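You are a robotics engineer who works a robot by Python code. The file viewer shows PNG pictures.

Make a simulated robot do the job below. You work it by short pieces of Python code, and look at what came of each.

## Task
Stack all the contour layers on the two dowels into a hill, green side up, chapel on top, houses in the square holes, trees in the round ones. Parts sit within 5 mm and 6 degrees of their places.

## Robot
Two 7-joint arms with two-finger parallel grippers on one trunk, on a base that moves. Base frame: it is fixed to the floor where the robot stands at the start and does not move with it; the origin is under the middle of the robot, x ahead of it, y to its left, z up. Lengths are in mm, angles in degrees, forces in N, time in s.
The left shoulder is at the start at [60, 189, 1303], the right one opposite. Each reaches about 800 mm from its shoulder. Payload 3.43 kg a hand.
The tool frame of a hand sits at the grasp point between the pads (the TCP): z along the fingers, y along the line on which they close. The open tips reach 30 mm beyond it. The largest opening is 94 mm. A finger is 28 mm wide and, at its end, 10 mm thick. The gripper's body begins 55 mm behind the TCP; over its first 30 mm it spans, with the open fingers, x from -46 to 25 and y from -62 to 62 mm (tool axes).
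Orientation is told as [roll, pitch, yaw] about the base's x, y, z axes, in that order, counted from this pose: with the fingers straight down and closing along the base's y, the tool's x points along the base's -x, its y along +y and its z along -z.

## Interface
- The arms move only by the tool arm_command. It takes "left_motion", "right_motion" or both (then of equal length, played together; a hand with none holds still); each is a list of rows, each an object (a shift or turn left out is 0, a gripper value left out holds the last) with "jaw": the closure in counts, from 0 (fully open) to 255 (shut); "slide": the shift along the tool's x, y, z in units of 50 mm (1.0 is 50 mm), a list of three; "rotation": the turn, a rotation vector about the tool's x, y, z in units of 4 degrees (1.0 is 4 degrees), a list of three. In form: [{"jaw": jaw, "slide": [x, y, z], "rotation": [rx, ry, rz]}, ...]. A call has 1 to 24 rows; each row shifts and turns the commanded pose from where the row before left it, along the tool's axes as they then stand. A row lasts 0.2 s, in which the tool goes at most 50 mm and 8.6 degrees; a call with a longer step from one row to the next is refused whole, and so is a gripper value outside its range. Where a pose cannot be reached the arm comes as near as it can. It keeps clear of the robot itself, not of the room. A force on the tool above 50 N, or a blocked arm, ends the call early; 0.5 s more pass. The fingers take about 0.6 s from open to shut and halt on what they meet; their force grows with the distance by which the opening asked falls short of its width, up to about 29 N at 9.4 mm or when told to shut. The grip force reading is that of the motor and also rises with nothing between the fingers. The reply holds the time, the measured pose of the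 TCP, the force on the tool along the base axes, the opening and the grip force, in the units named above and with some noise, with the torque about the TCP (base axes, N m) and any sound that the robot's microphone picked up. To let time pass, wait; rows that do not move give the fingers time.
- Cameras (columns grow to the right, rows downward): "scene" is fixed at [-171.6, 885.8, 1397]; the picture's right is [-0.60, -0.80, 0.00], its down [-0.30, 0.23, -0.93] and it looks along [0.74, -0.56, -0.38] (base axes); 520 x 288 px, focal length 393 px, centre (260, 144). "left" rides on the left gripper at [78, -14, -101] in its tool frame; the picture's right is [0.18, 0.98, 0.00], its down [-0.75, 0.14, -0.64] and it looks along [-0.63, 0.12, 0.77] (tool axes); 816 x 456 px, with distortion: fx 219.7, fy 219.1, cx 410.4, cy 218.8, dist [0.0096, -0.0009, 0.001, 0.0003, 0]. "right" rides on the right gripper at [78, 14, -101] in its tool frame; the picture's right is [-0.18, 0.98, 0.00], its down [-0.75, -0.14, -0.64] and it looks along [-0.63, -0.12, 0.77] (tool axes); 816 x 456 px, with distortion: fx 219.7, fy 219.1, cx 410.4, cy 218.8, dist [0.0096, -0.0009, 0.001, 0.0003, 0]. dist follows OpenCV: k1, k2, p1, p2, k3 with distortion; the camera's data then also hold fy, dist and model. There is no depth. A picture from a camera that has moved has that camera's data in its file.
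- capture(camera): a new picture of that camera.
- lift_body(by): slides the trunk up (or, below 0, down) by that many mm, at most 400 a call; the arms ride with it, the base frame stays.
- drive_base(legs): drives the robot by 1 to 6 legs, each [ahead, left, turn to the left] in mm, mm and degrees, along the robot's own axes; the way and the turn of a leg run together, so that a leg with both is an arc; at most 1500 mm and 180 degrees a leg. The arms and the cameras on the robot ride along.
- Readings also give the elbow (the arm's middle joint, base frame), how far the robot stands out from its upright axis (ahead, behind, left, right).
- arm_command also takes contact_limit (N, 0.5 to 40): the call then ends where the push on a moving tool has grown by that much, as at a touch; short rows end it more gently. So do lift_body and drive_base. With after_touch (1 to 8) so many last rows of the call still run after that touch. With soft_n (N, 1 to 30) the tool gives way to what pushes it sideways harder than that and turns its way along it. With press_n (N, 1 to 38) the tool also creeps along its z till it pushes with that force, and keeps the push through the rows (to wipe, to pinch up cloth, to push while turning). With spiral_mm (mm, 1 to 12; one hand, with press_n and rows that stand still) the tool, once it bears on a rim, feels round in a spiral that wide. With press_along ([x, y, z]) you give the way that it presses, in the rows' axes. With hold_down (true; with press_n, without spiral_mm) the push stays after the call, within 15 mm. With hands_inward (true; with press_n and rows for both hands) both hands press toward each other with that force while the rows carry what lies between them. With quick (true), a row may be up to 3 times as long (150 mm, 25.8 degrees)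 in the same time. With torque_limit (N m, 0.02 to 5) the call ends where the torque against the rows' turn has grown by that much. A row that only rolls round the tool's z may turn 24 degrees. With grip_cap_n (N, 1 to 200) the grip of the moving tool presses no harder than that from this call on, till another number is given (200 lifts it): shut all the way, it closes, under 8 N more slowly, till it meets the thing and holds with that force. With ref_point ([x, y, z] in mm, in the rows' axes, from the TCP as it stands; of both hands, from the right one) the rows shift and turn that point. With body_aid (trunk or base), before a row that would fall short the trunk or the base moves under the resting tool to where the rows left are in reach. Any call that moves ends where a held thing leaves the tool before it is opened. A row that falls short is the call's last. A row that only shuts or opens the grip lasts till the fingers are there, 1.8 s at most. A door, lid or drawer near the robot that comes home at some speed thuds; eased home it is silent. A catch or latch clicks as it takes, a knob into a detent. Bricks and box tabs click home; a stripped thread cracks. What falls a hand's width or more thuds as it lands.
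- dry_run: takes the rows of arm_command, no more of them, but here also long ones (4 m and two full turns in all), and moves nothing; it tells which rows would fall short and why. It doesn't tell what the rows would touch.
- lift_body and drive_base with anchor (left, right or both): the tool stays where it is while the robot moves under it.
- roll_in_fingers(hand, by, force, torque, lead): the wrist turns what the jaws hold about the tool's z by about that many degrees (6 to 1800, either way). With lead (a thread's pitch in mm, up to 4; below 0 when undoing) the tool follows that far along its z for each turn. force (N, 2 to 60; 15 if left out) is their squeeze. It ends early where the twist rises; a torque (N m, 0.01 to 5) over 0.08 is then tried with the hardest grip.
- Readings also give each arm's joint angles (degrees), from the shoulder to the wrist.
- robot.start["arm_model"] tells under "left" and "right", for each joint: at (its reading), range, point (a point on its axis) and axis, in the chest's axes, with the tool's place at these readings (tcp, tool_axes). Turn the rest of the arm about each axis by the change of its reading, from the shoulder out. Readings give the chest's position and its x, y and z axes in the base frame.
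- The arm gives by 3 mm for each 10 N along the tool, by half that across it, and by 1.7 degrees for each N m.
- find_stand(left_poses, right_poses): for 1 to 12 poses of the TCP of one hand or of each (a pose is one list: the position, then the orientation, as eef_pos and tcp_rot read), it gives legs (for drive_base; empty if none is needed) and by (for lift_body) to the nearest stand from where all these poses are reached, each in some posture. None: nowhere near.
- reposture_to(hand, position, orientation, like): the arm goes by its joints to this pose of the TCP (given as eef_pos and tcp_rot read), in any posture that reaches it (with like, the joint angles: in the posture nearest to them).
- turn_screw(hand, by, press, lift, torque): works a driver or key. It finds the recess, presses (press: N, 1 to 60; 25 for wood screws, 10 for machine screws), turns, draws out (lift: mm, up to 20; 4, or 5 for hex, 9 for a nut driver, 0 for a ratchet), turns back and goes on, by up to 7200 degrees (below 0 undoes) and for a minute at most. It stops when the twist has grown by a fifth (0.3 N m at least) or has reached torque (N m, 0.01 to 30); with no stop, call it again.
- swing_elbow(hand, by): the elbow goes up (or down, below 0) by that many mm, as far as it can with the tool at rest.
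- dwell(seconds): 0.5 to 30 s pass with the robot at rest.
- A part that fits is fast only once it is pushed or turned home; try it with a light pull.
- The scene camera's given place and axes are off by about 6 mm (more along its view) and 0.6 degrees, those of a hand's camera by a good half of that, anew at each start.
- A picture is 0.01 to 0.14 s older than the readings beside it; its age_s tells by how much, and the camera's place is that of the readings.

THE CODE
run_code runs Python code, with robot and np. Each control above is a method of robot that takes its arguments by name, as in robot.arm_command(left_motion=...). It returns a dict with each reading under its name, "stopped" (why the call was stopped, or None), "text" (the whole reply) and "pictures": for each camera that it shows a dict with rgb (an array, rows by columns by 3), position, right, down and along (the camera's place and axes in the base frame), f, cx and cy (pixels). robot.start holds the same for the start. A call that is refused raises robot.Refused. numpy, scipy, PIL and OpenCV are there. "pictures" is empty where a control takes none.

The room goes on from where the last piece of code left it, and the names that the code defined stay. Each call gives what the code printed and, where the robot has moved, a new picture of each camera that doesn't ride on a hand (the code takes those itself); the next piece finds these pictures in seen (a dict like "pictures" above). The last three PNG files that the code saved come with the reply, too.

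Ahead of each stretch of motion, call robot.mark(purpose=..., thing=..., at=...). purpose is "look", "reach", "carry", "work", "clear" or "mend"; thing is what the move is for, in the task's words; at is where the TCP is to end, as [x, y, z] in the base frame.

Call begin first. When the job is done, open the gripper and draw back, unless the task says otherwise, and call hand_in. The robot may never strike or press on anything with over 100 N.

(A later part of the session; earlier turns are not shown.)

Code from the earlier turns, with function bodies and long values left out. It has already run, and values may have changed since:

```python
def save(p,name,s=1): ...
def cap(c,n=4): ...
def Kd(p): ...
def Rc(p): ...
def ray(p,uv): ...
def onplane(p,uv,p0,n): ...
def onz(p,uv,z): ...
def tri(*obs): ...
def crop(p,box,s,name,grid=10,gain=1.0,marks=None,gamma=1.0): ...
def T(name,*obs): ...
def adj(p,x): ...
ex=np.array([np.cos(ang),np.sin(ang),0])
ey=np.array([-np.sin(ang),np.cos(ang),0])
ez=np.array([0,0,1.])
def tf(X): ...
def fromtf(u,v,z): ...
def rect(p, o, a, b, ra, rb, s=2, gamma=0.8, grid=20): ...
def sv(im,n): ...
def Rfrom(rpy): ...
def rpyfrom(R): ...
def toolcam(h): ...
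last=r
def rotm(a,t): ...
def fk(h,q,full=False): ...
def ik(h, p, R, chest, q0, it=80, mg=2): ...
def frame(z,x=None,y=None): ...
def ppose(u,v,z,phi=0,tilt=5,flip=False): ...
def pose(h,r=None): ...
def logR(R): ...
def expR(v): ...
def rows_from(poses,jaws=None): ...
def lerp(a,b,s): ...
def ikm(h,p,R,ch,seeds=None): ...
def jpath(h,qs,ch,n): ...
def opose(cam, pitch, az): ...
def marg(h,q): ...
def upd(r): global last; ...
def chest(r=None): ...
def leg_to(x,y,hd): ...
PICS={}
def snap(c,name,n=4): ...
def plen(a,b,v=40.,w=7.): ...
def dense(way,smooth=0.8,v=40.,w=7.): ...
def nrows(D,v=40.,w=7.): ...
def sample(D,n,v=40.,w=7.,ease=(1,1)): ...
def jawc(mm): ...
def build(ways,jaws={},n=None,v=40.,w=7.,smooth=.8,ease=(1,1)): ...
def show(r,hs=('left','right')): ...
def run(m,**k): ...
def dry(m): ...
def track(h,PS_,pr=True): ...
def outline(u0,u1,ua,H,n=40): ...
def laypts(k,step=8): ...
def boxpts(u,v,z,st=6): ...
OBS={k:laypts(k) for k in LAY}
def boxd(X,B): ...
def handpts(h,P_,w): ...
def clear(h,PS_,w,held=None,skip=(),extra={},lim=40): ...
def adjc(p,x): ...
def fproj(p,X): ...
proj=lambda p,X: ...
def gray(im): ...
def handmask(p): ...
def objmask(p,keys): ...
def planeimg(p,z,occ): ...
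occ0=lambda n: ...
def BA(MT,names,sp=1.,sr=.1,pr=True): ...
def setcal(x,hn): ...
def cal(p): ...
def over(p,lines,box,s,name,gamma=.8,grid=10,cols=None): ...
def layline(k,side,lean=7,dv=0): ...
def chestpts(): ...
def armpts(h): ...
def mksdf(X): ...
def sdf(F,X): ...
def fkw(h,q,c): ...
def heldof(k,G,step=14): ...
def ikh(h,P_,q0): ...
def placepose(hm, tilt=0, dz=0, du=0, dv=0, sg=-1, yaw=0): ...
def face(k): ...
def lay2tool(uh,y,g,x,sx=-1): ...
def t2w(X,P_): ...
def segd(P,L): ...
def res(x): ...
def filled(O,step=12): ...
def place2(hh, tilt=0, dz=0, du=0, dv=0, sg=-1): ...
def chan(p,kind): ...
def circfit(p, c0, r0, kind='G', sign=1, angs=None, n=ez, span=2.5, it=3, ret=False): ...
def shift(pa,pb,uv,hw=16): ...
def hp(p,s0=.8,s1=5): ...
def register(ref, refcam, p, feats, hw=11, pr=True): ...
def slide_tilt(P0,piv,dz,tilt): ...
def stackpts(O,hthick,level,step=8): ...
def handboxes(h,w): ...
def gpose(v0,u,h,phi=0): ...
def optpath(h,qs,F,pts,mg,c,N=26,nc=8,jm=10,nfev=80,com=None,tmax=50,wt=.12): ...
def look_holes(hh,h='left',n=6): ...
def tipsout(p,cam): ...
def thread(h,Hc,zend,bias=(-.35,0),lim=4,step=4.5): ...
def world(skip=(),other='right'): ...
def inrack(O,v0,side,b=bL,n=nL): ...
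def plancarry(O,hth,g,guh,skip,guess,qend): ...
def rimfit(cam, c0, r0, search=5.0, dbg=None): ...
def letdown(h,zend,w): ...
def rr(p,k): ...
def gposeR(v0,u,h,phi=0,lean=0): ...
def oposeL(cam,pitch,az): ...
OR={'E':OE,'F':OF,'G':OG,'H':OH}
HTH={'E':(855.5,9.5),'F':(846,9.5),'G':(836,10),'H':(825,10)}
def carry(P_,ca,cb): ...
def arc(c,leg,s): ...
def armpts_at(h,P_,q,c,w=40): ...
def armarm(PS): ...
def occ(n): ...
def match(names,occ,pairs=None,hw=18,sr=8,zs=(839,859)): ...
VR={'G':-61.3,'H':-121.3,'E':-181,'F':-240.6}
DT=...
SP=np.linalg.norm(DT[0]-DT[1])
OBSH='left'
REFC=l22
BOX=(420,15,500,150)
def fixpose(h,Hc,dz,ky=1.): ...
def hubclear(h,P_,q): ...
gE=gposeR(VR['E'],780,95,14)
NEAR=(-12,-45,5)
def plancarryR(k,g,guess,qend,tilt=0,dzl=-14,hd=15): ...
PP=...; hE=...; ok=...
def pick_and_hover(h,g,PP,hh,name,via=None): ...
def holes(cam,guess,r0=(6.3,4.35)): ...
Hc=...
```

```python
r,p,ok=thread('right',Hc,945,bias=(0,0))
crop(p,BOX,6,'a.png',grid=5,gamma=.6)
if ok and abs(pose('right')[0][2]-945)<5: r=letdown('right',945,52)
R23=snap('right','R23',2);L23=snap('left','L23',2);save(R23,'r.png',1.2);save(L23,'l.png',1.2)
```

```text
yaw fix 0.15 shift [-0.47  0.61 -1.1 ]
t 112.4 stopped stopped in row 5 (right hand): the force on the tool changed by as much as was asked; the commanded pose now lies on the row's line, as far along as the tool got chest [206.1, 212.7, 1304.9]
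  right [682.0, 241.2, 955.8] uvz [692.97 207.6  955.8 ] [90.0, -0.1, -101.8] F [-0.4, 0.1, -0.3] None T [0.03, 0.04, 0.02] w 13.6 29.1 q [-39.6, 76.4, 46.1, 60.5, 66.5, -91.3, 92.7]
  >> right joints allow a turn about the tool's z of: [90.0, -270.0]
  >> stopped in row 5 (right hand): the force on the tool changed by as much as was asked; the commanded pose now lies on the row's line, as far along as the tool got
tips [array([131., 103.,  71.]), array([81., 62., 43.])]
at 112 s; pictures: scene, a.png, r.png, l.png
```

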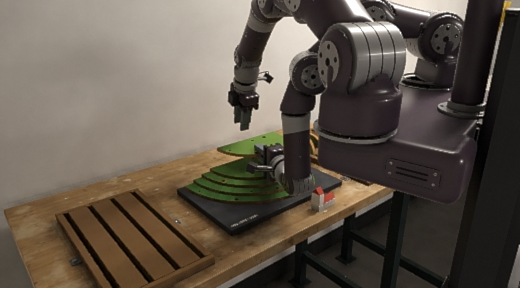

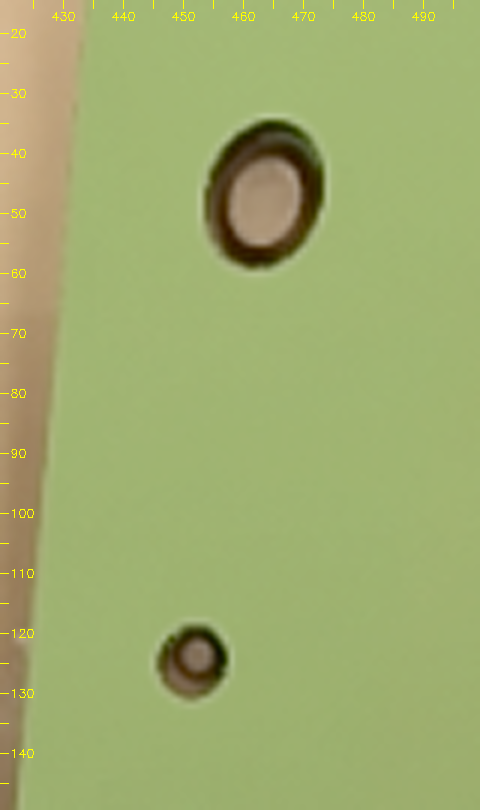

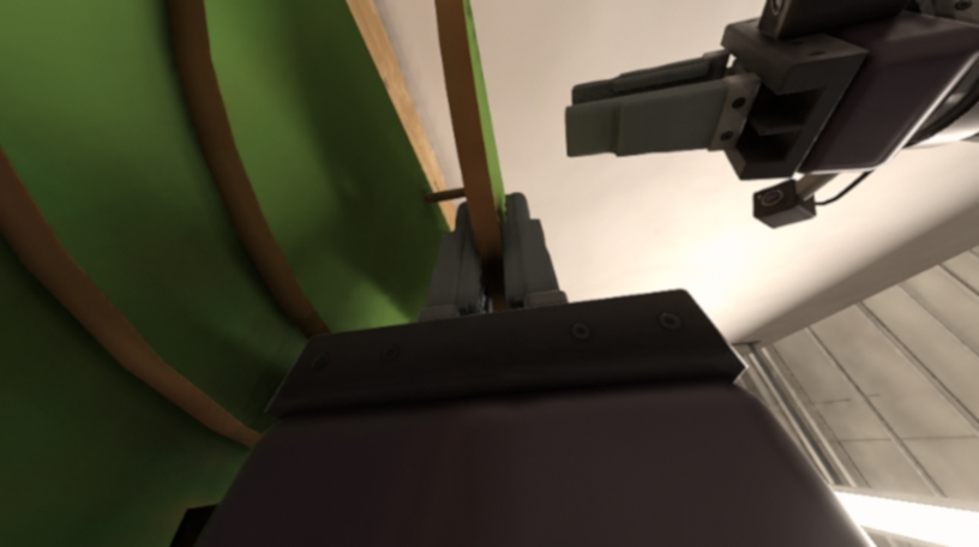

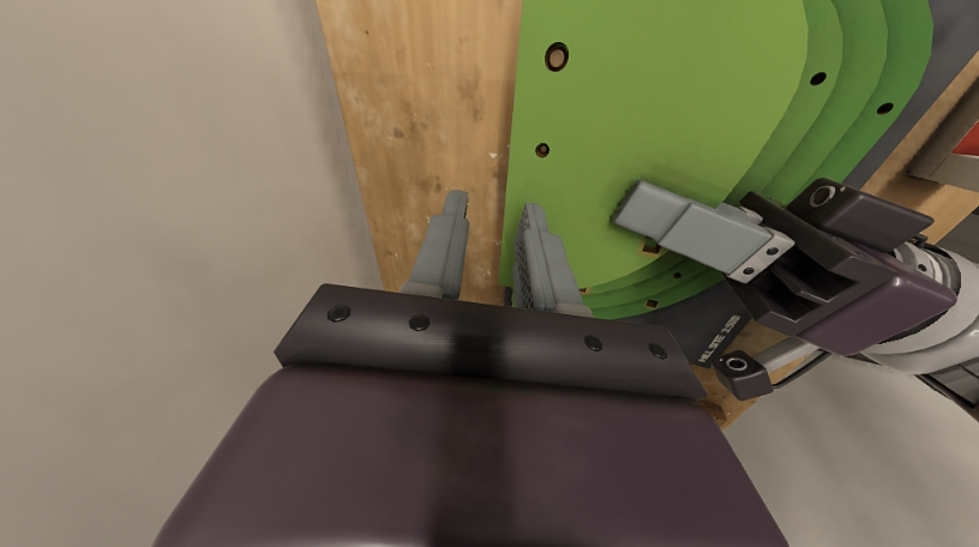

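```python
hE=np.array([[-55.1,-.5,103.6],[-8.5,-.4,92.]])
Hc,p=look_holes(hE,'right')
```

```text
reg 15 [-0.44 -0.02  1.02  0.02  0.01  0.04] rms px 0.09
holes top z 959.4 expected 958.4 r [6.25, 4.27] fit [0.1, 0.13] offset thick [-0.73 -0.08] thin [-0.54 -0.09]
at 112 s; pictures: h.png
```

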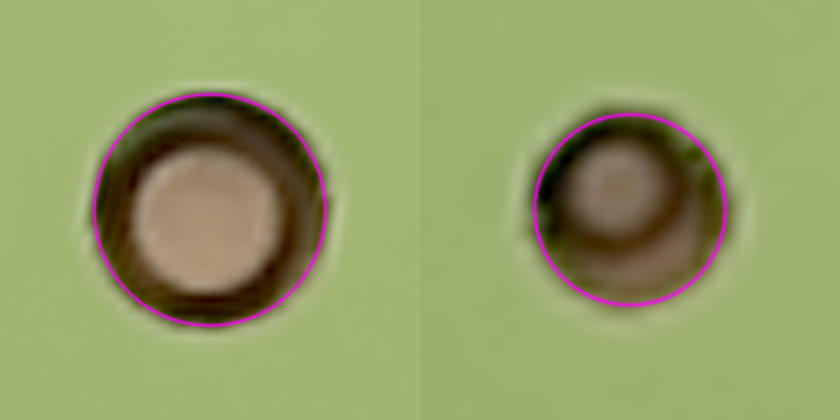

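```python
def sink(h,zend,dxy=(0,0),lim=5,step=3.5):
    P0=pose(h);n=int(np.ceil((P0[0][2]-zend)/step));d=fromtf(*dxy,0)
    way=[P0,(P0[0]+d-ez*.5,P0[1])]+[(P0[0]+d-ez*z,P0[1]) for z in np.linspace(0,P0[0][2]-zend,n+1)[1:]]
    r=run({h+'_motion':rows_from(way)},contact_limit=lim)
    p=snap(OBSH,'tmp',2);t=tipsout(p,REFC);print('tips',t)
    return r,p,all(c[0]>100 and c[0]>c[1]+12 for c in t)
r,p,ok=sink('right',945,(.5,0))
crop(p,BOX,6,'a.png',grid=5,gamma=.6)
if ok and abs(pose('right')[0][2]-945)<4: r=letdown('right',945,52)
R23=snap('right','R23',2);L23=snap('left','L23',2);save(R23,'r.png',1.2);save(L23,'l.png',1.2)
```

```text
t 113.3 stopped stopped in row 2 (right hand): the force on the tool changed by as much as was asked; the commanded pose now lies on the row's line, as far along as the tool got chest [206.2, 212.7, 1304.9]
  right [683.0, 240.7, 954.3] uvz [693.94 207.05 954.3 ] [89.9, -0.2, -101.8] F [-2.0, -1.0, -0.9] None T [0.02, 0.02, -0.08] w 13.6 29.0 q [-39.5, 76.5, 46.0, 60.4, 66.5, -91.2, 92.5]
  >> right joints allow a turn about the tool's z of: [90.0, -270.0]
  >> stopped in row 2 (right hand): the force on the tool changed by as much as was asked; the commanded pose now lies on the row's line, as far along as the tool got
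tips [array([139., 110.,  75.]), array([80., 61., 42.])]
at 113 s; pictures: scene, a.png, r.png, l.png
```

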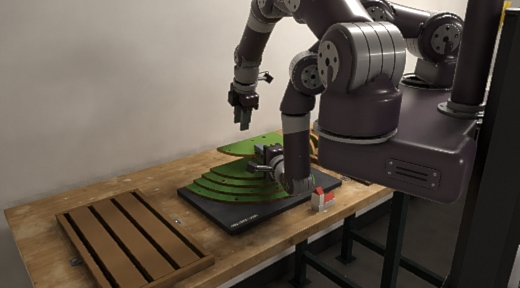

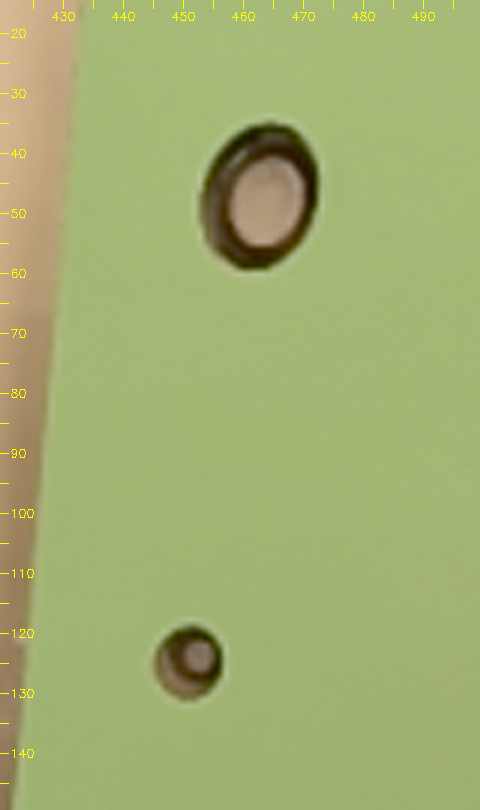

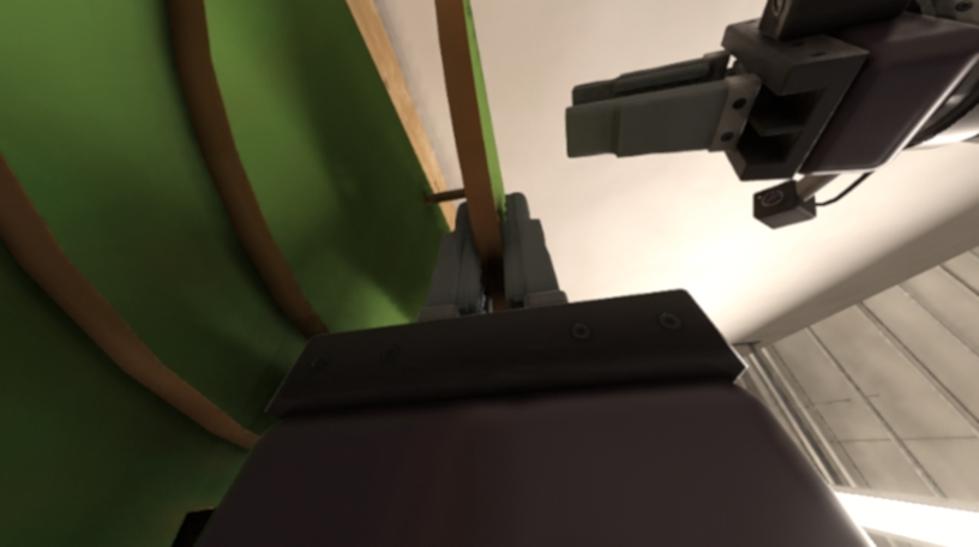

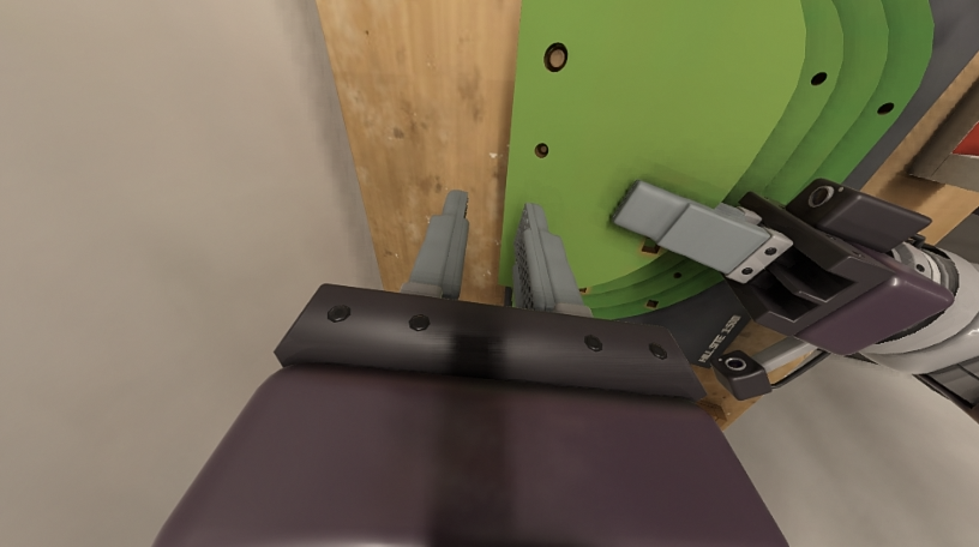

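```python
r,p,ok=sink('right',945,(-.35,0),lim=10)
crop(p,BOX,6,'a.png',grid=5,gamma=.6)
if ok and abs(pose('right')[0][2]-945)<4: r=letdown('right',945,52)
R23=snap('right','R23',2);L23=snap('left','L23',2);save(R23,'r.png',1.2);save(L23,'l.png',1.2)
```

```text
t 114.5 stopped None chest [206.4, 213.4, 1304.0]
  right [682.4, 240.0, 946.3] uvz [693.31 206.38 946.3 ] [90.0, 0.0, -101.4] F [-2.7, -0.4, 0.8] None T [-0.02, -0.04, -0.06] w 13.6 29.0 q [-39.3, 78.8, 45.4, 58.6, 65.9, -91.3, 92.4]
  >> right joints allow a turn about the tool's z of: [90.0, -270.0]
tips [array([208., 167., 115.]), array([186., 149., 103.])]
t 116.3 stopped None chest [206.7, 212.9, 1304.9]
  right [681.3, 240.4, 944.8] uvz [692.23 206.83 944.8 ] [89.9, 0.3, -101.5] F [-1.0, 0.6, -0.5] None T [-0.05, -0.01, -0.02] w 52.2 0.1 q [-39.5, 78.7, 45.5, 58.5, 66.2, -91.1, 92.8]
  >> right joints allow a turn about the tool's z of: [90.0, -270.0]
at 116 s; pictures: scene, a.png, r.png, l.png
```

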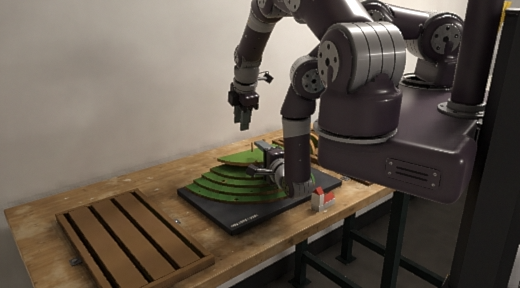

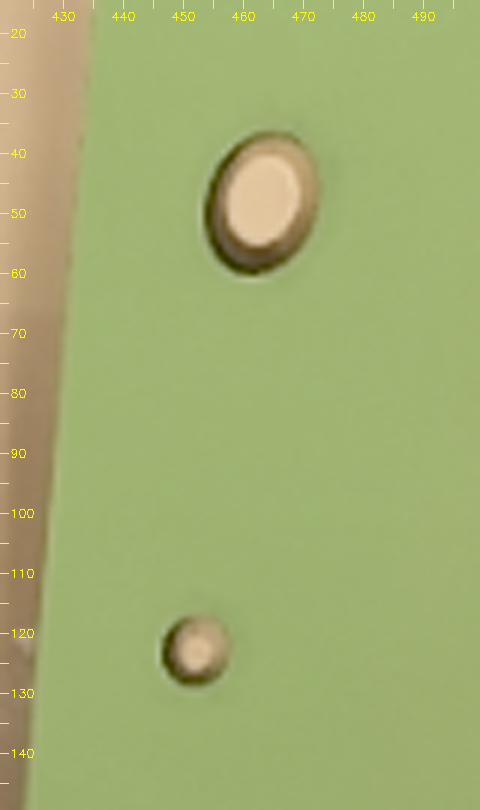

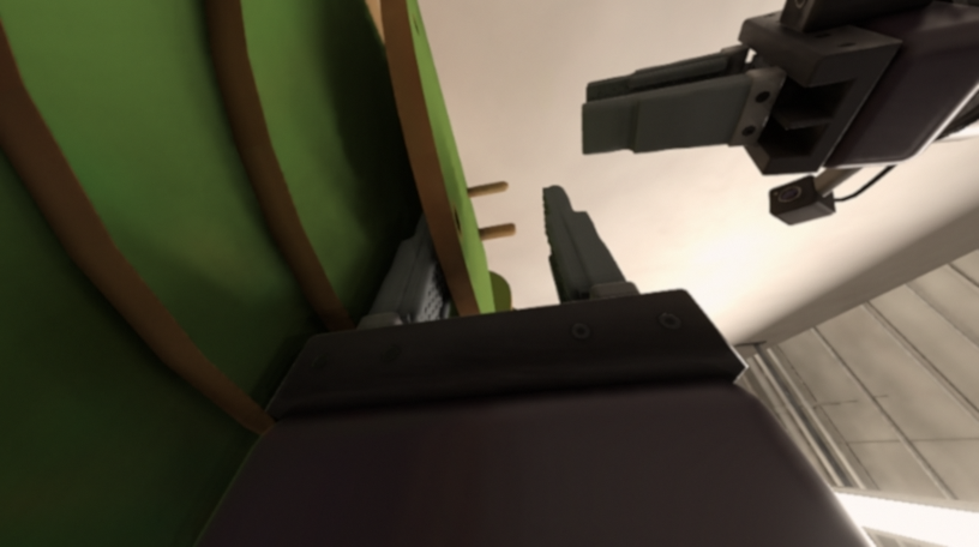

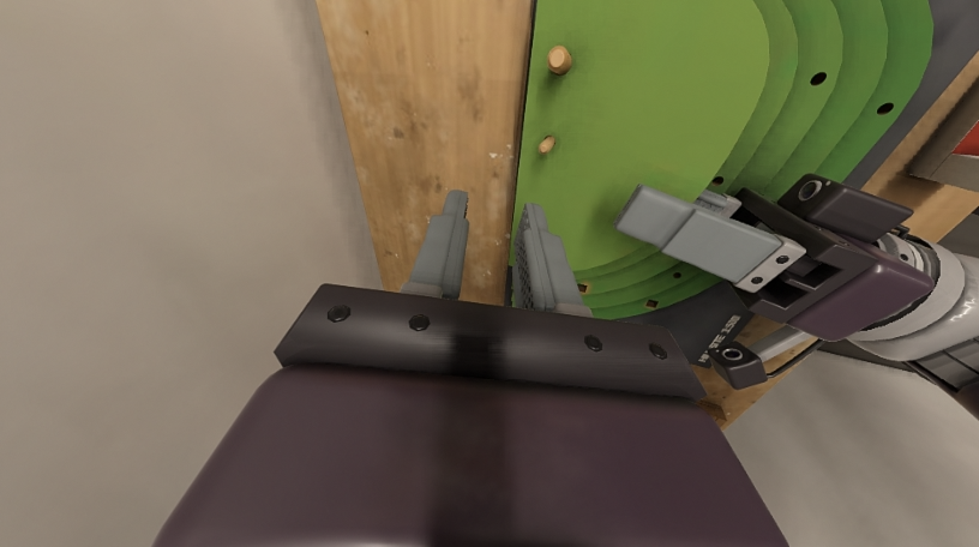

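```python
def stackR(k,level,step=7):
    g=filled(OR[k],step);return fromtf(778.8,128,0)-np.outer(g[:,0]-HTH[k][0],ey)-np.outer(g[:,1]-HTH[k][1],ex)+ez*(859.8+10*level)
OBS['hill5']=stackR('E',5);del OBS['E']
for k in 'FGH': OBS[k]=np.vstack([inrack(filled(OR[k],6),VR[k],s,ez,ey) for s in(-5,5)])
def back_to(pre,wd,wd2,guess,qend,w=52):
    F=world([],'left');q0=ikh('right',wd2,last['right_joint angles']);q1=ikh('right',pre,qend)
    mp=handpts('right',(np.zeros(3),np.eye(3)),w)[::4]
    Q,PP,dd=optpath('right',[q0]+guess+[q1],F,mp,42,chest(),N=22,nc=7)
    print(np.c_[Q,[tf(a[0])[0] for a in PP],dd].round(0)[::3])
    mm,_=build({'right':[wd]+PP},smooth=0.3,n=24);d=robot.dry_run(**mm)['text'];print(d)
    m,PS=build({'right':[wd,wd2]},smooth=.4,v=20,w=4,ease=(1,0),n=5);Qw=track('right',PS['right'],False)
    print('hub',[hubclear('right',P_,q[:7]) for P_,q in zip(PS['right'],Qw)]);clear('right',PS['right'],w,skip=['chapel'],extra={'larm':armpts('left')},lim=25)
    clear('right',PP,w,extra={'larm':armpts('left')},lim=40)
    return m,PP,'every row' in d
gF=gposeR(VR['F'],782,70,14);preF=(gF[0]+ez*72+ex*5,gposeR(0,0,0,9)[1])
hh=(inrack(np.array([HTH['F'],(HTH['F'][0]-48,HTH['F'][1])]),VR['F'],0,ez,ey)-gF[0])@gF[1];low=place2(hh,0,-12,sg=1);print(hubclear('right',low,ikh('right',low,last['right_joint angles'])))
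P0=pose('right');wd=(P0[0]+fromtf(-55,6,0),rotm(ez,np.radians(2))@P0[1]);wd2=(P0[0]+fromtf(-60,-2,24),rotm(ez,np.radians(4))@P0[1])
m,PP,ok=back_to(preF,wd,wd2,[[-20,48,58,82,50,-85,85],[5,32,52,98,18,-55,55],[28,38,32,88,0,-5,12]],[44,60,15,60,8,35,-38])
```

```text
(np.float64(19.2), np.float64(36.4))
[[ -49.   70.   55.   67.   72.  -93.  101.  632.  205.  969.   29.]
 [ -33.   53.   59.   86.   50.  -87.   90.  657.  154.  991.   43.]
 [ -13.   42.   59.   96.   29.  -77.   71.  684.  101.  997.   55.]
 [   5.   35.   54.  100.   13.  -57.   50.  711.   41.  996.   82.]
 [  19.   35.   45.   97.    3.  -33.   31.  735.  -25.  995.   78.]
 [  28.   40.   35.   88.   -0.   -9.   12.  757.  -95.  996.   68.]
 [  36.   49.   26.   75.    2.   14.  -11.  774. -168.  998.   56.]
 [  44.   64.   14.   58.    8.   36.  -38.  787. -241. 1001.   47.]]
every row is in reach
hub [(np.float64(27.0), np.float64(40.9)), (np.float64(26.9), np.float64(39.8)), (np.float64(28.7), np.float64(36.9)), (np.float64(37.8), np.float64(33.3)), (np.float64(52.1), np.float64(31.9)), (np.float64(65.2), np.float64(38.8))]
right {('hill2', 'hand'): (17.7, 2.5, 'body'), ('hill3', 'hand'): (7.7, 1.5, 'body'), ('hill4', 'hand'): (3.7, 0.0, 'f2b'), ('hill5', 'hand'): (-7.0, 1.5, 'f2b')}
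right {('chapel', 'hand'): (29.3, 0.0, 'body'), ('hill3', 'hand'): (37.7, 0.0, 'f2b'), ('hill4', 'hand'): (29.8, 0.0, 'f2b'), ('hill5', 'hand'): (24.8, 0.0, 'f2'), ('F', 'hand'): (19.5, 20.0, 'f2')}
at 116 s; pictures: scene
```

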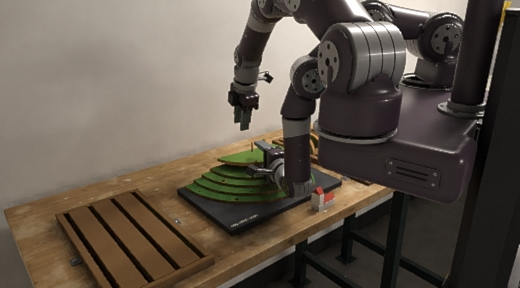

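```python
def go_back(m,PP,wd2,pre,a,b):
    robot.mark(purpose='clear',thing=a,at=list(wd2[0]));r=run(m)
    if r['stopped'] is None:
        robot.mark(purpose='reach',thing=b,at=list(pre[0]))
        m,PS=build({'right':PP[1:]},{'right':jawc(42)},smooth=.3,v=42,w=7.2);r=run(m)
go_back(m,PP,wd2,preF,'fifth contour layer','sixth contour layer')
R24=snap('right','R24',4);L24=snap('left','L24',4);S24=snap('scene','S24',4);save(L24,'l.png',1.2);crop(S24,(170,120,350,240),6,'s.png')
over(cal(R24),[inrack(OR[k],VR[k],s,ez,ey) for k in 'FGH' for s in(-5,5)],(330,0,700,240),3.5,'a.png')
HF,hF,hov,PP,ok=plancarryR('F',gF,[[34,48,24,78,2,10,-2],[24,33,38,95,2,-22,36],[8,34,52,96,20,-58,64],[-12,48,58,80,45,-80,82]],[-30,70,60,58,55,-93,93],dzl=-12);print(ok)
```

```text
t 117.9 stopped None chest [206.5, 213.0, 1304.9]
  right [622.0, 236.3, 967.7] uvz [632.8  205.63 967.7 ] [89.9, -0.2, -97.6] F [0.1, -0.3, -0.4] None T [0.0, -0.01, 0.02] w 52.1 0.0 q [-48.9, 70.3, 53.7, 67.8, 71.9, -93.7, 101.1]
  >> right joints allow a turn about the tool's z of: [70.0, -280.0]
t 123.2 stopped None chest [209.0, 211.5, 1305.3]
  right [772.1, -95.1, 998.3] uvz [ 766.53 -132.7   998.3 ] [0.5, -19.8, -18.2] F [-0.3, -0.2, 0.2] None T [0.0, 0.03, -0.01] w 42.4 0.1 q [32.2, 55.7, 6.9, 98.3, -10.0, -0.9, 11.0]
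  >> right hand out of reach, approached as far as the arm can: row 17 (row 17: the arm can't take that pose from this posture; short by 15.0 mm and 3.0 degrees)
  >> right joints allow a turn about the tool's z of: [190.0, -330.0]
low [[718.85 192.43 946.3 ]] hub, wrist to chapel (np.float64(19.9), np.float64(36.4))
right {('dowels', 'hand'): (25.7, 0.0, 'f2'), ('hill1', 'hand'): (29.3, 0.0, 'body'), ('hill2', 'hand'): (19.3, 0.0, 'body'), ('hill3', 'hand'): (9.3, 0.0, 'body'), ('hill4', 'hand'): (-0.7, 0.0, 'body'), ('hill5', 'hand'): (7.7, 0.0, 'body')}
[[  45.   81.  -16.   81.   19.   24.  -50.  782. -241.  967.   24.]
 [  40.   66.    1.   80.    6.   18.  -22.  794. -213.  994.   49.]
 [  36.   54.   15.   81.    0.    9.   -3.  801. -183. 1018.   51.]
 [  33.   44.   25.   85.   -1.   -1.   12.  802. -152. 1040.   47.]
 [  29.   36.   32.   90.    0.  -13.   23.  801. -120. 1056.   34.]
 [  25.   33.   38.   93.    3.  -27.   34.  799.  -85. 1061.   38.]
 [  19.   32.   44.   95.    8.  -42.   44.  794.  -49. 1055.   55.]
 [  12.   35.   50.   93.   14.  -57.   54.  787.  -13. 1046.   38.]
 [   4.   39.   54.   89.   23.  -69.   64.  778.   23. 1034.   34.]
 [  -6.   45.   58.   82.   33.  -78.   74.  764.   59. 1020.   34.]
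 [ -15.   52.   61.   74.   42.  -85.   83.  744.   93. 1003.   28.]
 [ -24.   60.   62.   65.   51.  -91.   91.  720.  128.  986.   16.]]
right hand would fall short: row 6 (row 6: joint 5 at its end (1 is at the shoulder); short by 21.0 mm and 6.0 degrees; another posture of the arm reaches the last pose; with body_aid the robot looks for a place from which the rows are in reach)
right {('dowels', 'hand'): (21.7, 20.5, 'f2'), ('table', 'held'): (44.1, 0.0), ('racks', 'held'): (23.3, 0.0), ('hill2', 'hand'): (46.3, 24.0, 'body'), ('hill3', 'hand'): (36.3, 24.0, 'body'), ('hill4', 'hand'): (26.3, 24.0, 'body'), ('hill5', 'hand'): (17.3, 24.0, 'body'), ('larm', 'hand'): (22.1, 24.0, 'f1'), ('H', 'held'): (44.5, 5.5), ('G', 'held'): (32.9, 8.5), ('chapel', 'hand'): (25.3, 23.0, 'wrist2'), ('dowels', 'held'): (14.3, 24.0), ('larm', 'held'): (18.6, 21.0)}
False
at 123 s; pictures: scene, l.png, s.png, a.png
```

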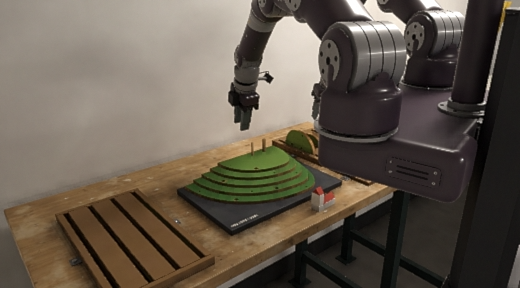

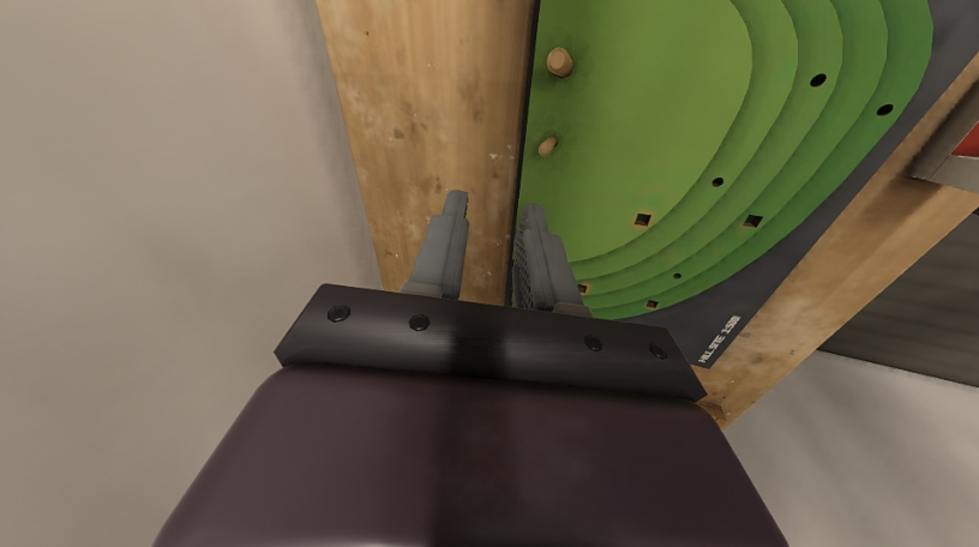

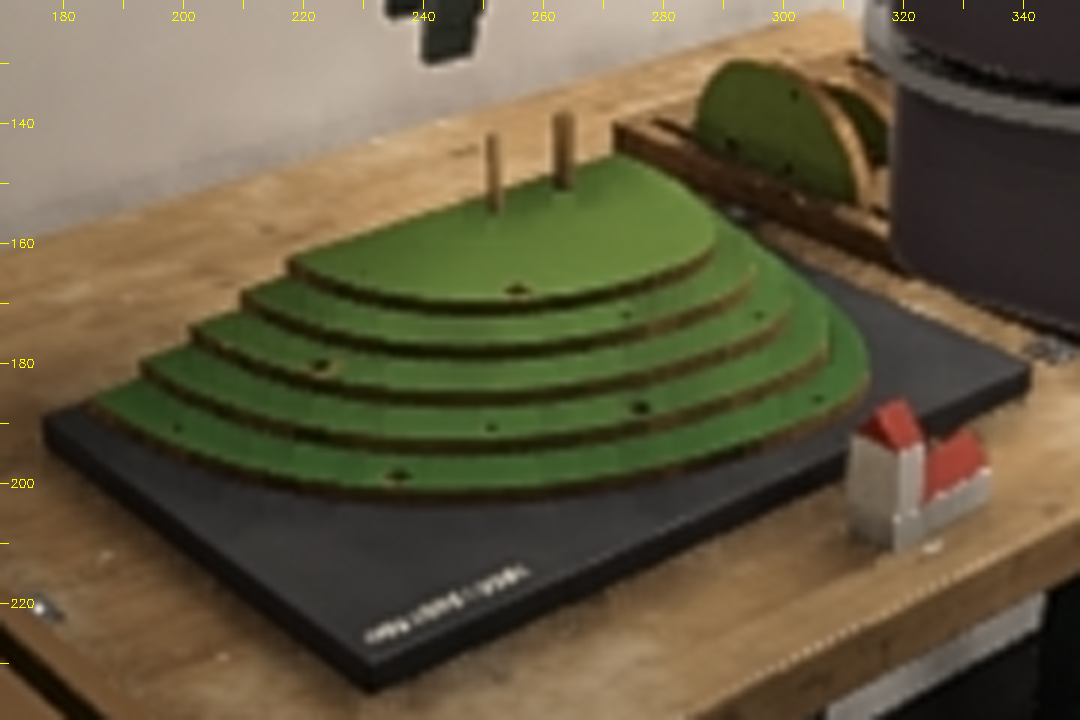

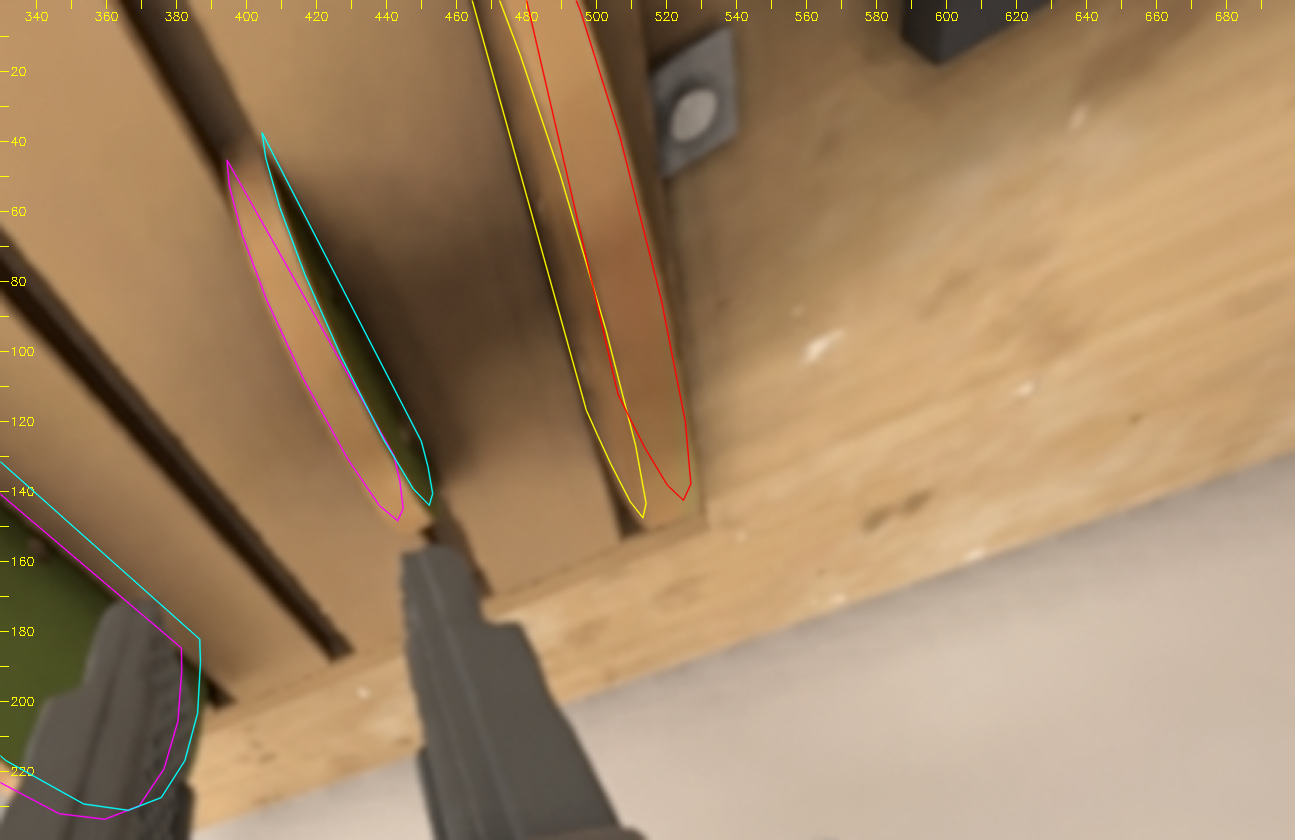

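```python
print(robot.dry_run(right_motion=[{}])['text'])
gF=gposeR(VR['F'],778,92,14);preF=(gF[0]+ez*52+ex*2,gposeR(0,0,0,10)[1])
c=chest();q0=np.array(last['right_joint angles']);q1=ikh('right',preF,[44,62,10,62,8,32,-38]);print(q1)
print(fkw('right',q0,c)[0],pose('right')[0])
def safe(ways,jaws={},**k):
    # build, and dry-run the very rows; try a few row counts
    m,PS=build(ways,jaws,**k);n0=len(next(iter(m.values())))
    for n in (n0,n0+1,n0+2,n0+3,n0+4):
        if n>24 and n0<=24:break
        kk=dict(k);kk['n']=n;m,PS=build(ways,jaws,**kk)
        d=robot.dry_run(**{h:v[:24] for h,v in m.items()})['text']
        if 'every row' in d:return m,PS
        print(n,d)
    return None,None
P0=pose('right');off=P0[0]-fkw('right',q0,c)[0]
qm=q0+(q1-q0)*.3;qm[4]=-2;qm[6]=q0[6]+(q1[6]-q0[6])*.3-3
pm=fkw('right',qm,c)
m,PS=safe({'right':[(pm[0]+off*.7,pm[1]),preF]},smooth=.5,v=32,w=6)
if m: clear('right',PS['right'],42,lim=40);_=track('right',PS['right'])
```

```text
every row is in reach
[ 44.52  62.76  11.98  64.57   9.79  32.65 -40.11]
[ 773.11  -95.76 1001.21] [772.1 -95.1 998.3]
right {('F', 'hand'): (20.7, 4.0, 'f2')}
[[ 32.  54.  11.  96.  -9.  -0.  10.   0.   0.]
 [ 33.  59.   2.  99.   1.   0.  -2.   0.   0.]
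 [ 35.  59.   4.  93.   2.   6.  -9.   0.   0.]
 [ 39.  61.   5.  86.   7.  14. -22.   0.   0.]
 [ 42.  63.   5.  78.  10.  22. -33.   0.   0.]
 [ 44.  65.   5.  72.  10.  29. -39.   0.   0.]
 [ 45.  65.   6.  69.  10.  32. -40.   0.   0.]]
at 123 s; pictures: scene
```

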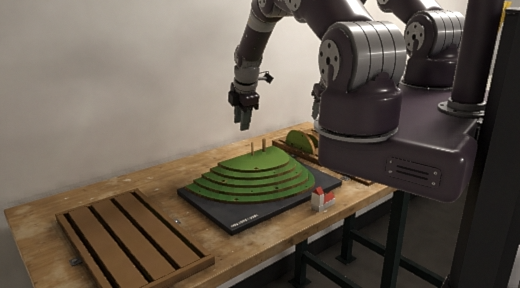

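```python
preF=(preF[0]+ez*6,preF[1])
m,PS=safe({'right':[(pm[0]+off*.7+ez*3,pm[1]),preF]},smooth=.5,v=32,w=6)
if m:
    robot.mark(purpose='reach',thing='sixth contour layer',at=list(preF[0]));r=run(m);print(tf(preF[0]),rpyfrom(preF[1]))
R25=snap('right','R25',4)
over(cal(R25),[inrack(OR[k],VR[k],s,ez,ey) for k in 'FGH' for s in(-5,5)],(330,0,700,240),3.5,'a.png')
HF,hF,hov,PP,ok=plancarryR('F',gF,[[34,48,24,78,1,10,-2],[24,33,38,95,1,-22,36],[8,34,52,96,20,-58,64],[-12,48,58,80,45,-80,82]],[-30,70,60,58,55,-93,93],dzl=-13);print(ok)
```

```text
t 124.8 stopped None chest [209.0, 211.0, 1305.3]
  right [790.6, -202.4, 1010.8] uvz [ 779.77 -240.78 1010.8 ] [-0.1, -10.3, 3.1] F [0.5, -0.5, -0.9] None T [0.0, 0.0, 0.01] w 42.4 0.1 q [44.5, 68.5, -4.0, 76.1, 10.7, 30.9, -41.3]
  >> right joints allow a turn about the tool's z of: [210.0, -130.0]
[[ 780.  -240.6 1009. ]] [ -0.  -10.    2.8]
low [[696.88 196.62 945.3 ]] hub, wrist to chapel (np.float64(18.7), np.float64(34.1))
right {('hill1', 'hand'): (28.3, 0.0, 'body'), ('hill2', 'hand'): (18.3, 0.0, 'body'), ('hill3', 'hand'): (8.3, 0.0, 'body'), ('hill4', 'hand'): (4.4, 0.0, 'body'), ('hill5', 'hand'): (12.5, 0.0, 'f2b')}
[[  45.   68.    2.   75.   18.   25.  -49.  778. -241.  989.   24.]
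 [  40.   57.   12.   77.    6.   19.  -24.  785. -211. 1017.   51.]
 [  36.   47.   19.   82.    1.   12.   -6.  787. -180. 1041.   57.]
 [  33.   39.   25.   88.   -1.    2.    7.  787. -148. 1061.   51.]
 [  29.   32.   31.   94.    0.  -10.   19.  785. -115. 1074.   34.]
 [  25.   28.   38.   98.    2.  -24.   30.  781.  -81. 1078.   36.]
 [  20.   26.   45.  100.    6.  -40.   40.  776.  -46. 1072.   57.]
 [  13.   28.   51.   99.   12.  -54.   50.  767.  -11. 1063.   41.]
 [   4.   32.   57.   95.   20.  -68.   61.  756.   24. 1050.   36.]
 [  -5.   39.   61.   89.   30.  -79.   72.  741.   59. 1034.   34.]
 [ -16.   48.   63.   80.   42.  -87.   84.  721.   94. 1013.   29.]
 [ -28.   58.   63.   68.   54.  -92.   93.  698.  131.  990.   16.]]
every row is in reach
right {('dowels', 'hand'): (41.7, 20.0, 'f2'), ('table', 'held'): (44.1, 0.0), ('racks', 'held'): (23.3, 0.0), ('hill2', 'hand'): (46.3, 24.0, 'body'), ('hill3', 'hand'): (36.3, 24.0, 'body'), ('hill4', 'hand'): (26.7, 24.0, 'body'), ('hill5', 'hand'): (33.8, 24.0, 'body'), ('larm', 'hand'): (42.5, 24.0, 'f1'), ('chapel', 'hand'): (25.0, 23.0, 'wrist2'), ('G', 'held'): (33.3, 8.5), ('dowels', 'held'): (14.3, 24.0), ('larm', 'held'): (18.8, 21.0)}
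True
at 125 s; pictures: scene, a.png
```

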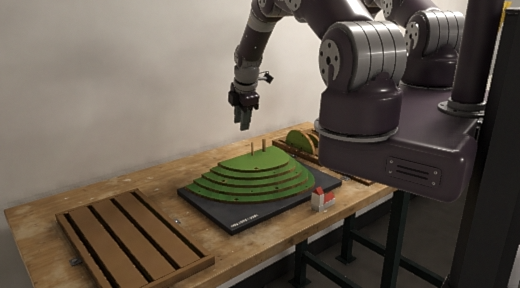

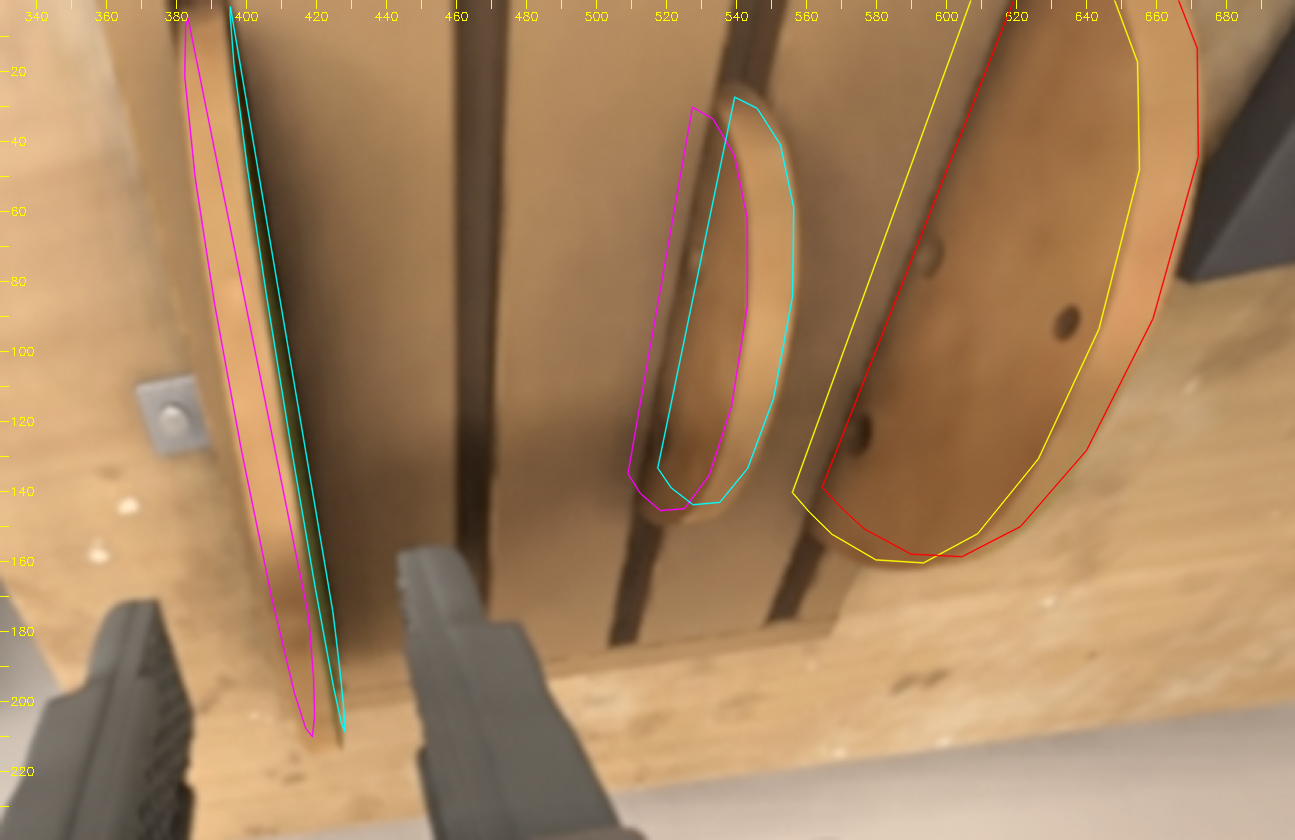

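```python
def hover_align(h,hh):
    Hc,p=look_holes(hh,h);crop(p,BOX,6,'a.png',grid=5,gamma=.6)
    hh=(Hc-ez*5-pose(h)[0])@pose(h)[1];print('holes in tool',hh.round(1).tolist());tg=fixpose(h,Hc,4);tg=(tg[0]-ex*.3,tg[1])
    if np.linalg.norm(tg[0]-pose(h)[0])<25:
        m,PS=build({h:[tg]},n=3);m[h+'_motion']+=[{}];r=run(m)
        Hc,p=look_holes(hh,h);crop(p,BOX,6,'b.png',grid=5,gamma=.6)
    return Hc,hh
def pick_and_hover(h,g,PP,hh,name,via=None):
    robot.mark(purpose='reach',thing=name,at=list(g[0]))
    m,PS=build({h:([via] if via else [])+[g]},v=26,smooth=.5);m[h+'_motion']+=[dict(jaw=255)]
    r=run(m);print('planned',tf(g[0]))
    if r['stopped'] or not 11<r[h+'_grip_width']<16:return None,hh
    PICS['grasp']=snap(h,'grasp',2)
    robot.mark(purpose='carry',thing=name,at=list(PP[-1][0]))
    m,PS=safe({h:PP},smooth=.3,v=43,w=7.5)
    if not m:return None,hh
    print(len(m[h+'_motion']));r=run(m);print(tf(PP[-1][0]),rpyfrom(PP[-1][1]))
    if r['stopped'] or np.linalg.norm(pose(h)[0]-PP[-1][0])>10:return None,hh
    return hover_align(h,hh)
Hc,hF=pick_and_hover('right',gF,PP,hF,'sixth contour layer')
```

```text
t 127.0 stopped None chest [208.9, 211.1, 1305.3]
  right [788.8, -204.4, 950.9] uvz [ 777.87 -242.69  950.9 ] [0.2, -13.7, 2.6] F [0.2, 1.5, 1.5] None T [0.02, -0.02, 0.01] w 13.3 29.0 q [45.5, 75.0, -1.1, 72.3, 19.2, 23.3, -50.0]
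  >> right joints allow a turn about the tool's z of: [220.0, -120.0]
planned [[ 778.  -240.6  951. ]]
22
t 132.5 stopped None chest [207.5, 212.3, 1305.7]
  right [686.2, 233.5, 968.8] uvz [696.79 199.7  968.8 ] [89.8, -0.3, -101.7] F [-0.2, 0.3, -0.2] None T [0.04, 0.02, -0.01] w 13.2 29.3 q [-37.8, 79.3, 32.8, 76.0, 64.8, -93.4, 97.2]
  >> right joints allow a turn about the tool's z of: [80.0, -270.0]
[[696.88 196.62 973.3 ]] [  90.      0.   -101.69]
reg 17 [-0.73  0.08  1.19  0.05  0.04  0.03] rms px 0.111
holes top z 972.0 expected 971.7 r [6.32, 4.31] fit [0.12, 0.1] offset thick [-0.88 -0.31] thin [ 0.76 -0.36]
holes in tool [[-49.5, -1.7, 96.6], [-2.5, -1.5, 86.6]]
yaw fix 1.96 shift [ 0.06  0.33 -4.74]
t 133.3 stopped None chest [207.4, 212.2, 1305.7]
  right [684.7, 230.5, 965.5] uvz [695.14 196.78 965.5 ] [90.1, -0.4, -99.9] F [-0.1, 0.5, -0.5] None T [0.01, 0.04, -0.01] w 13.2 29.0 q [-37.2, 79.9, 33.5, 76.1, 62.6, -94.6, 98.1]
  >> right joints allow a turn about the tool's z of: [80.0, -270.0]
reg 16 [-0.69  0.02  1.11  0.04  0.03  0.04] rms px 0.222
holes top z 969.2 expected 967.3 r [6.33, 4.3] fit [0.16, 0.12] offset thick [-0.37 -0.6 ] thin [-0.14 -0.61]
at 133 s; pictures: scene, a.png, h.png, b.png
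```

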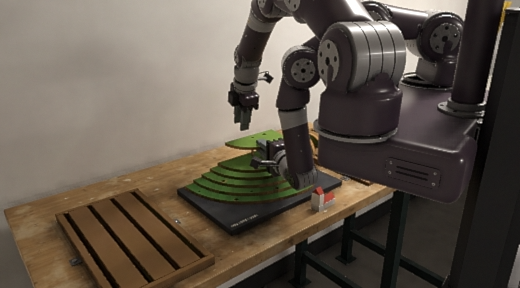

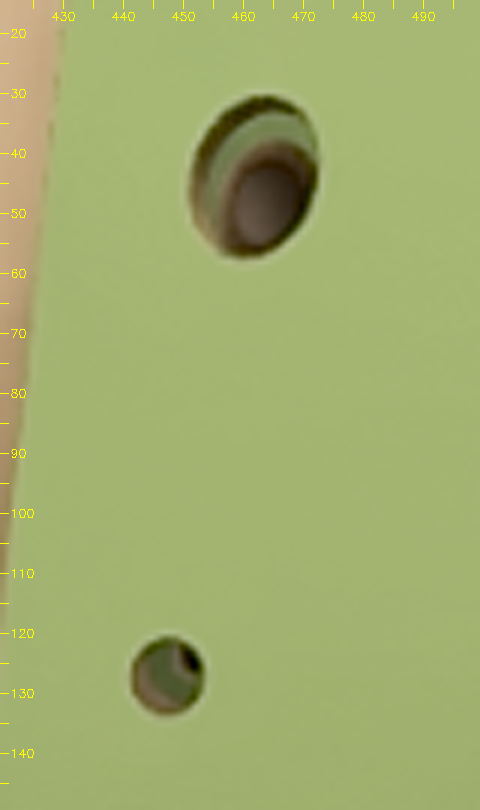

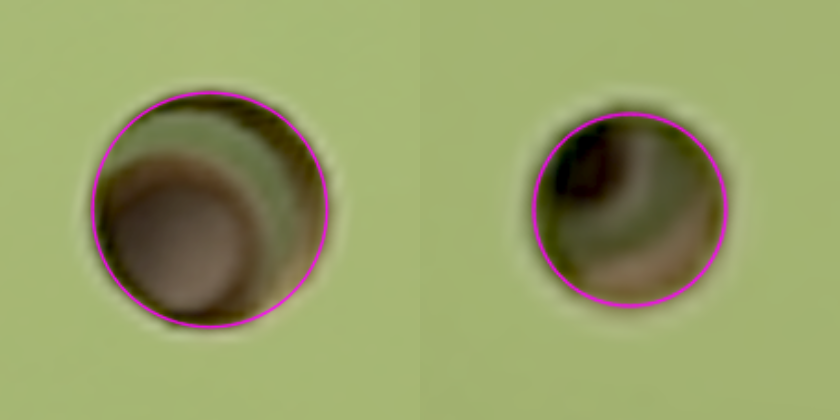

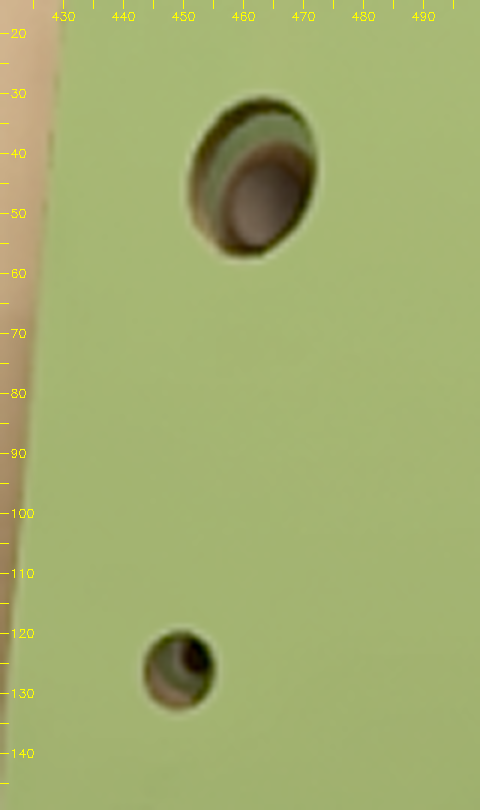

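```python
r,p,ok=thread('right',Hc,947,bias=(-.5,0),lim=9,step=4)
crop(p,BOX,6,'a.png',grid=5,gamma=.6)
if ok and abs(pose('right')[0][2]-947)<4: r=letdown('right',947,36)
R26=snap('right','R26',2);L26=snap('left','L26',2);save(R26,'r.png',1.2);save(L26,'l.png',1.2)
```

```text
yaw fix 0.28 shift [ 0.25  0.6  -2.87]
t 134.8 stopped None chest [207.2, 212.5, 1305.7]
  right [685.8, 228.9, 946.6] uvz [696.16 195.13 946.6 ] [90.2, -0.3, -99.3] F [-0.7, 1.2, 0.7] None T [-0.03, -0.01, 0.03] w 13.2 29.0 q [-36.8, 84.0, 32.7, 72.4, 61.5, -94.7, 97.7]
  >> right joints allow a turn about the tool's z of: [80.0, -270.0]
tips [array([203., 164., 113.]), array([181., 146., 102.])]
t 136.2 stopped None chest [207.7, 212.3, 1305.7]
  right [685.9, 230.0, 947.7] uvz [696.32 196.22 947.7 ] [89.8, -0.1, -99.3] F [0.5, 0.9, -1.5] None T [0.06, 0.02, 0.0] w 36.3 0.8 q [-36.9, 83.6, 32.9, 72.8, 61.6, -94.5, 98.2]
  >> right joints allow a turn about the tool's z of: [80.0, -270.0]
at 136 s; pictures: scene, a.png, r.png, l.png
```

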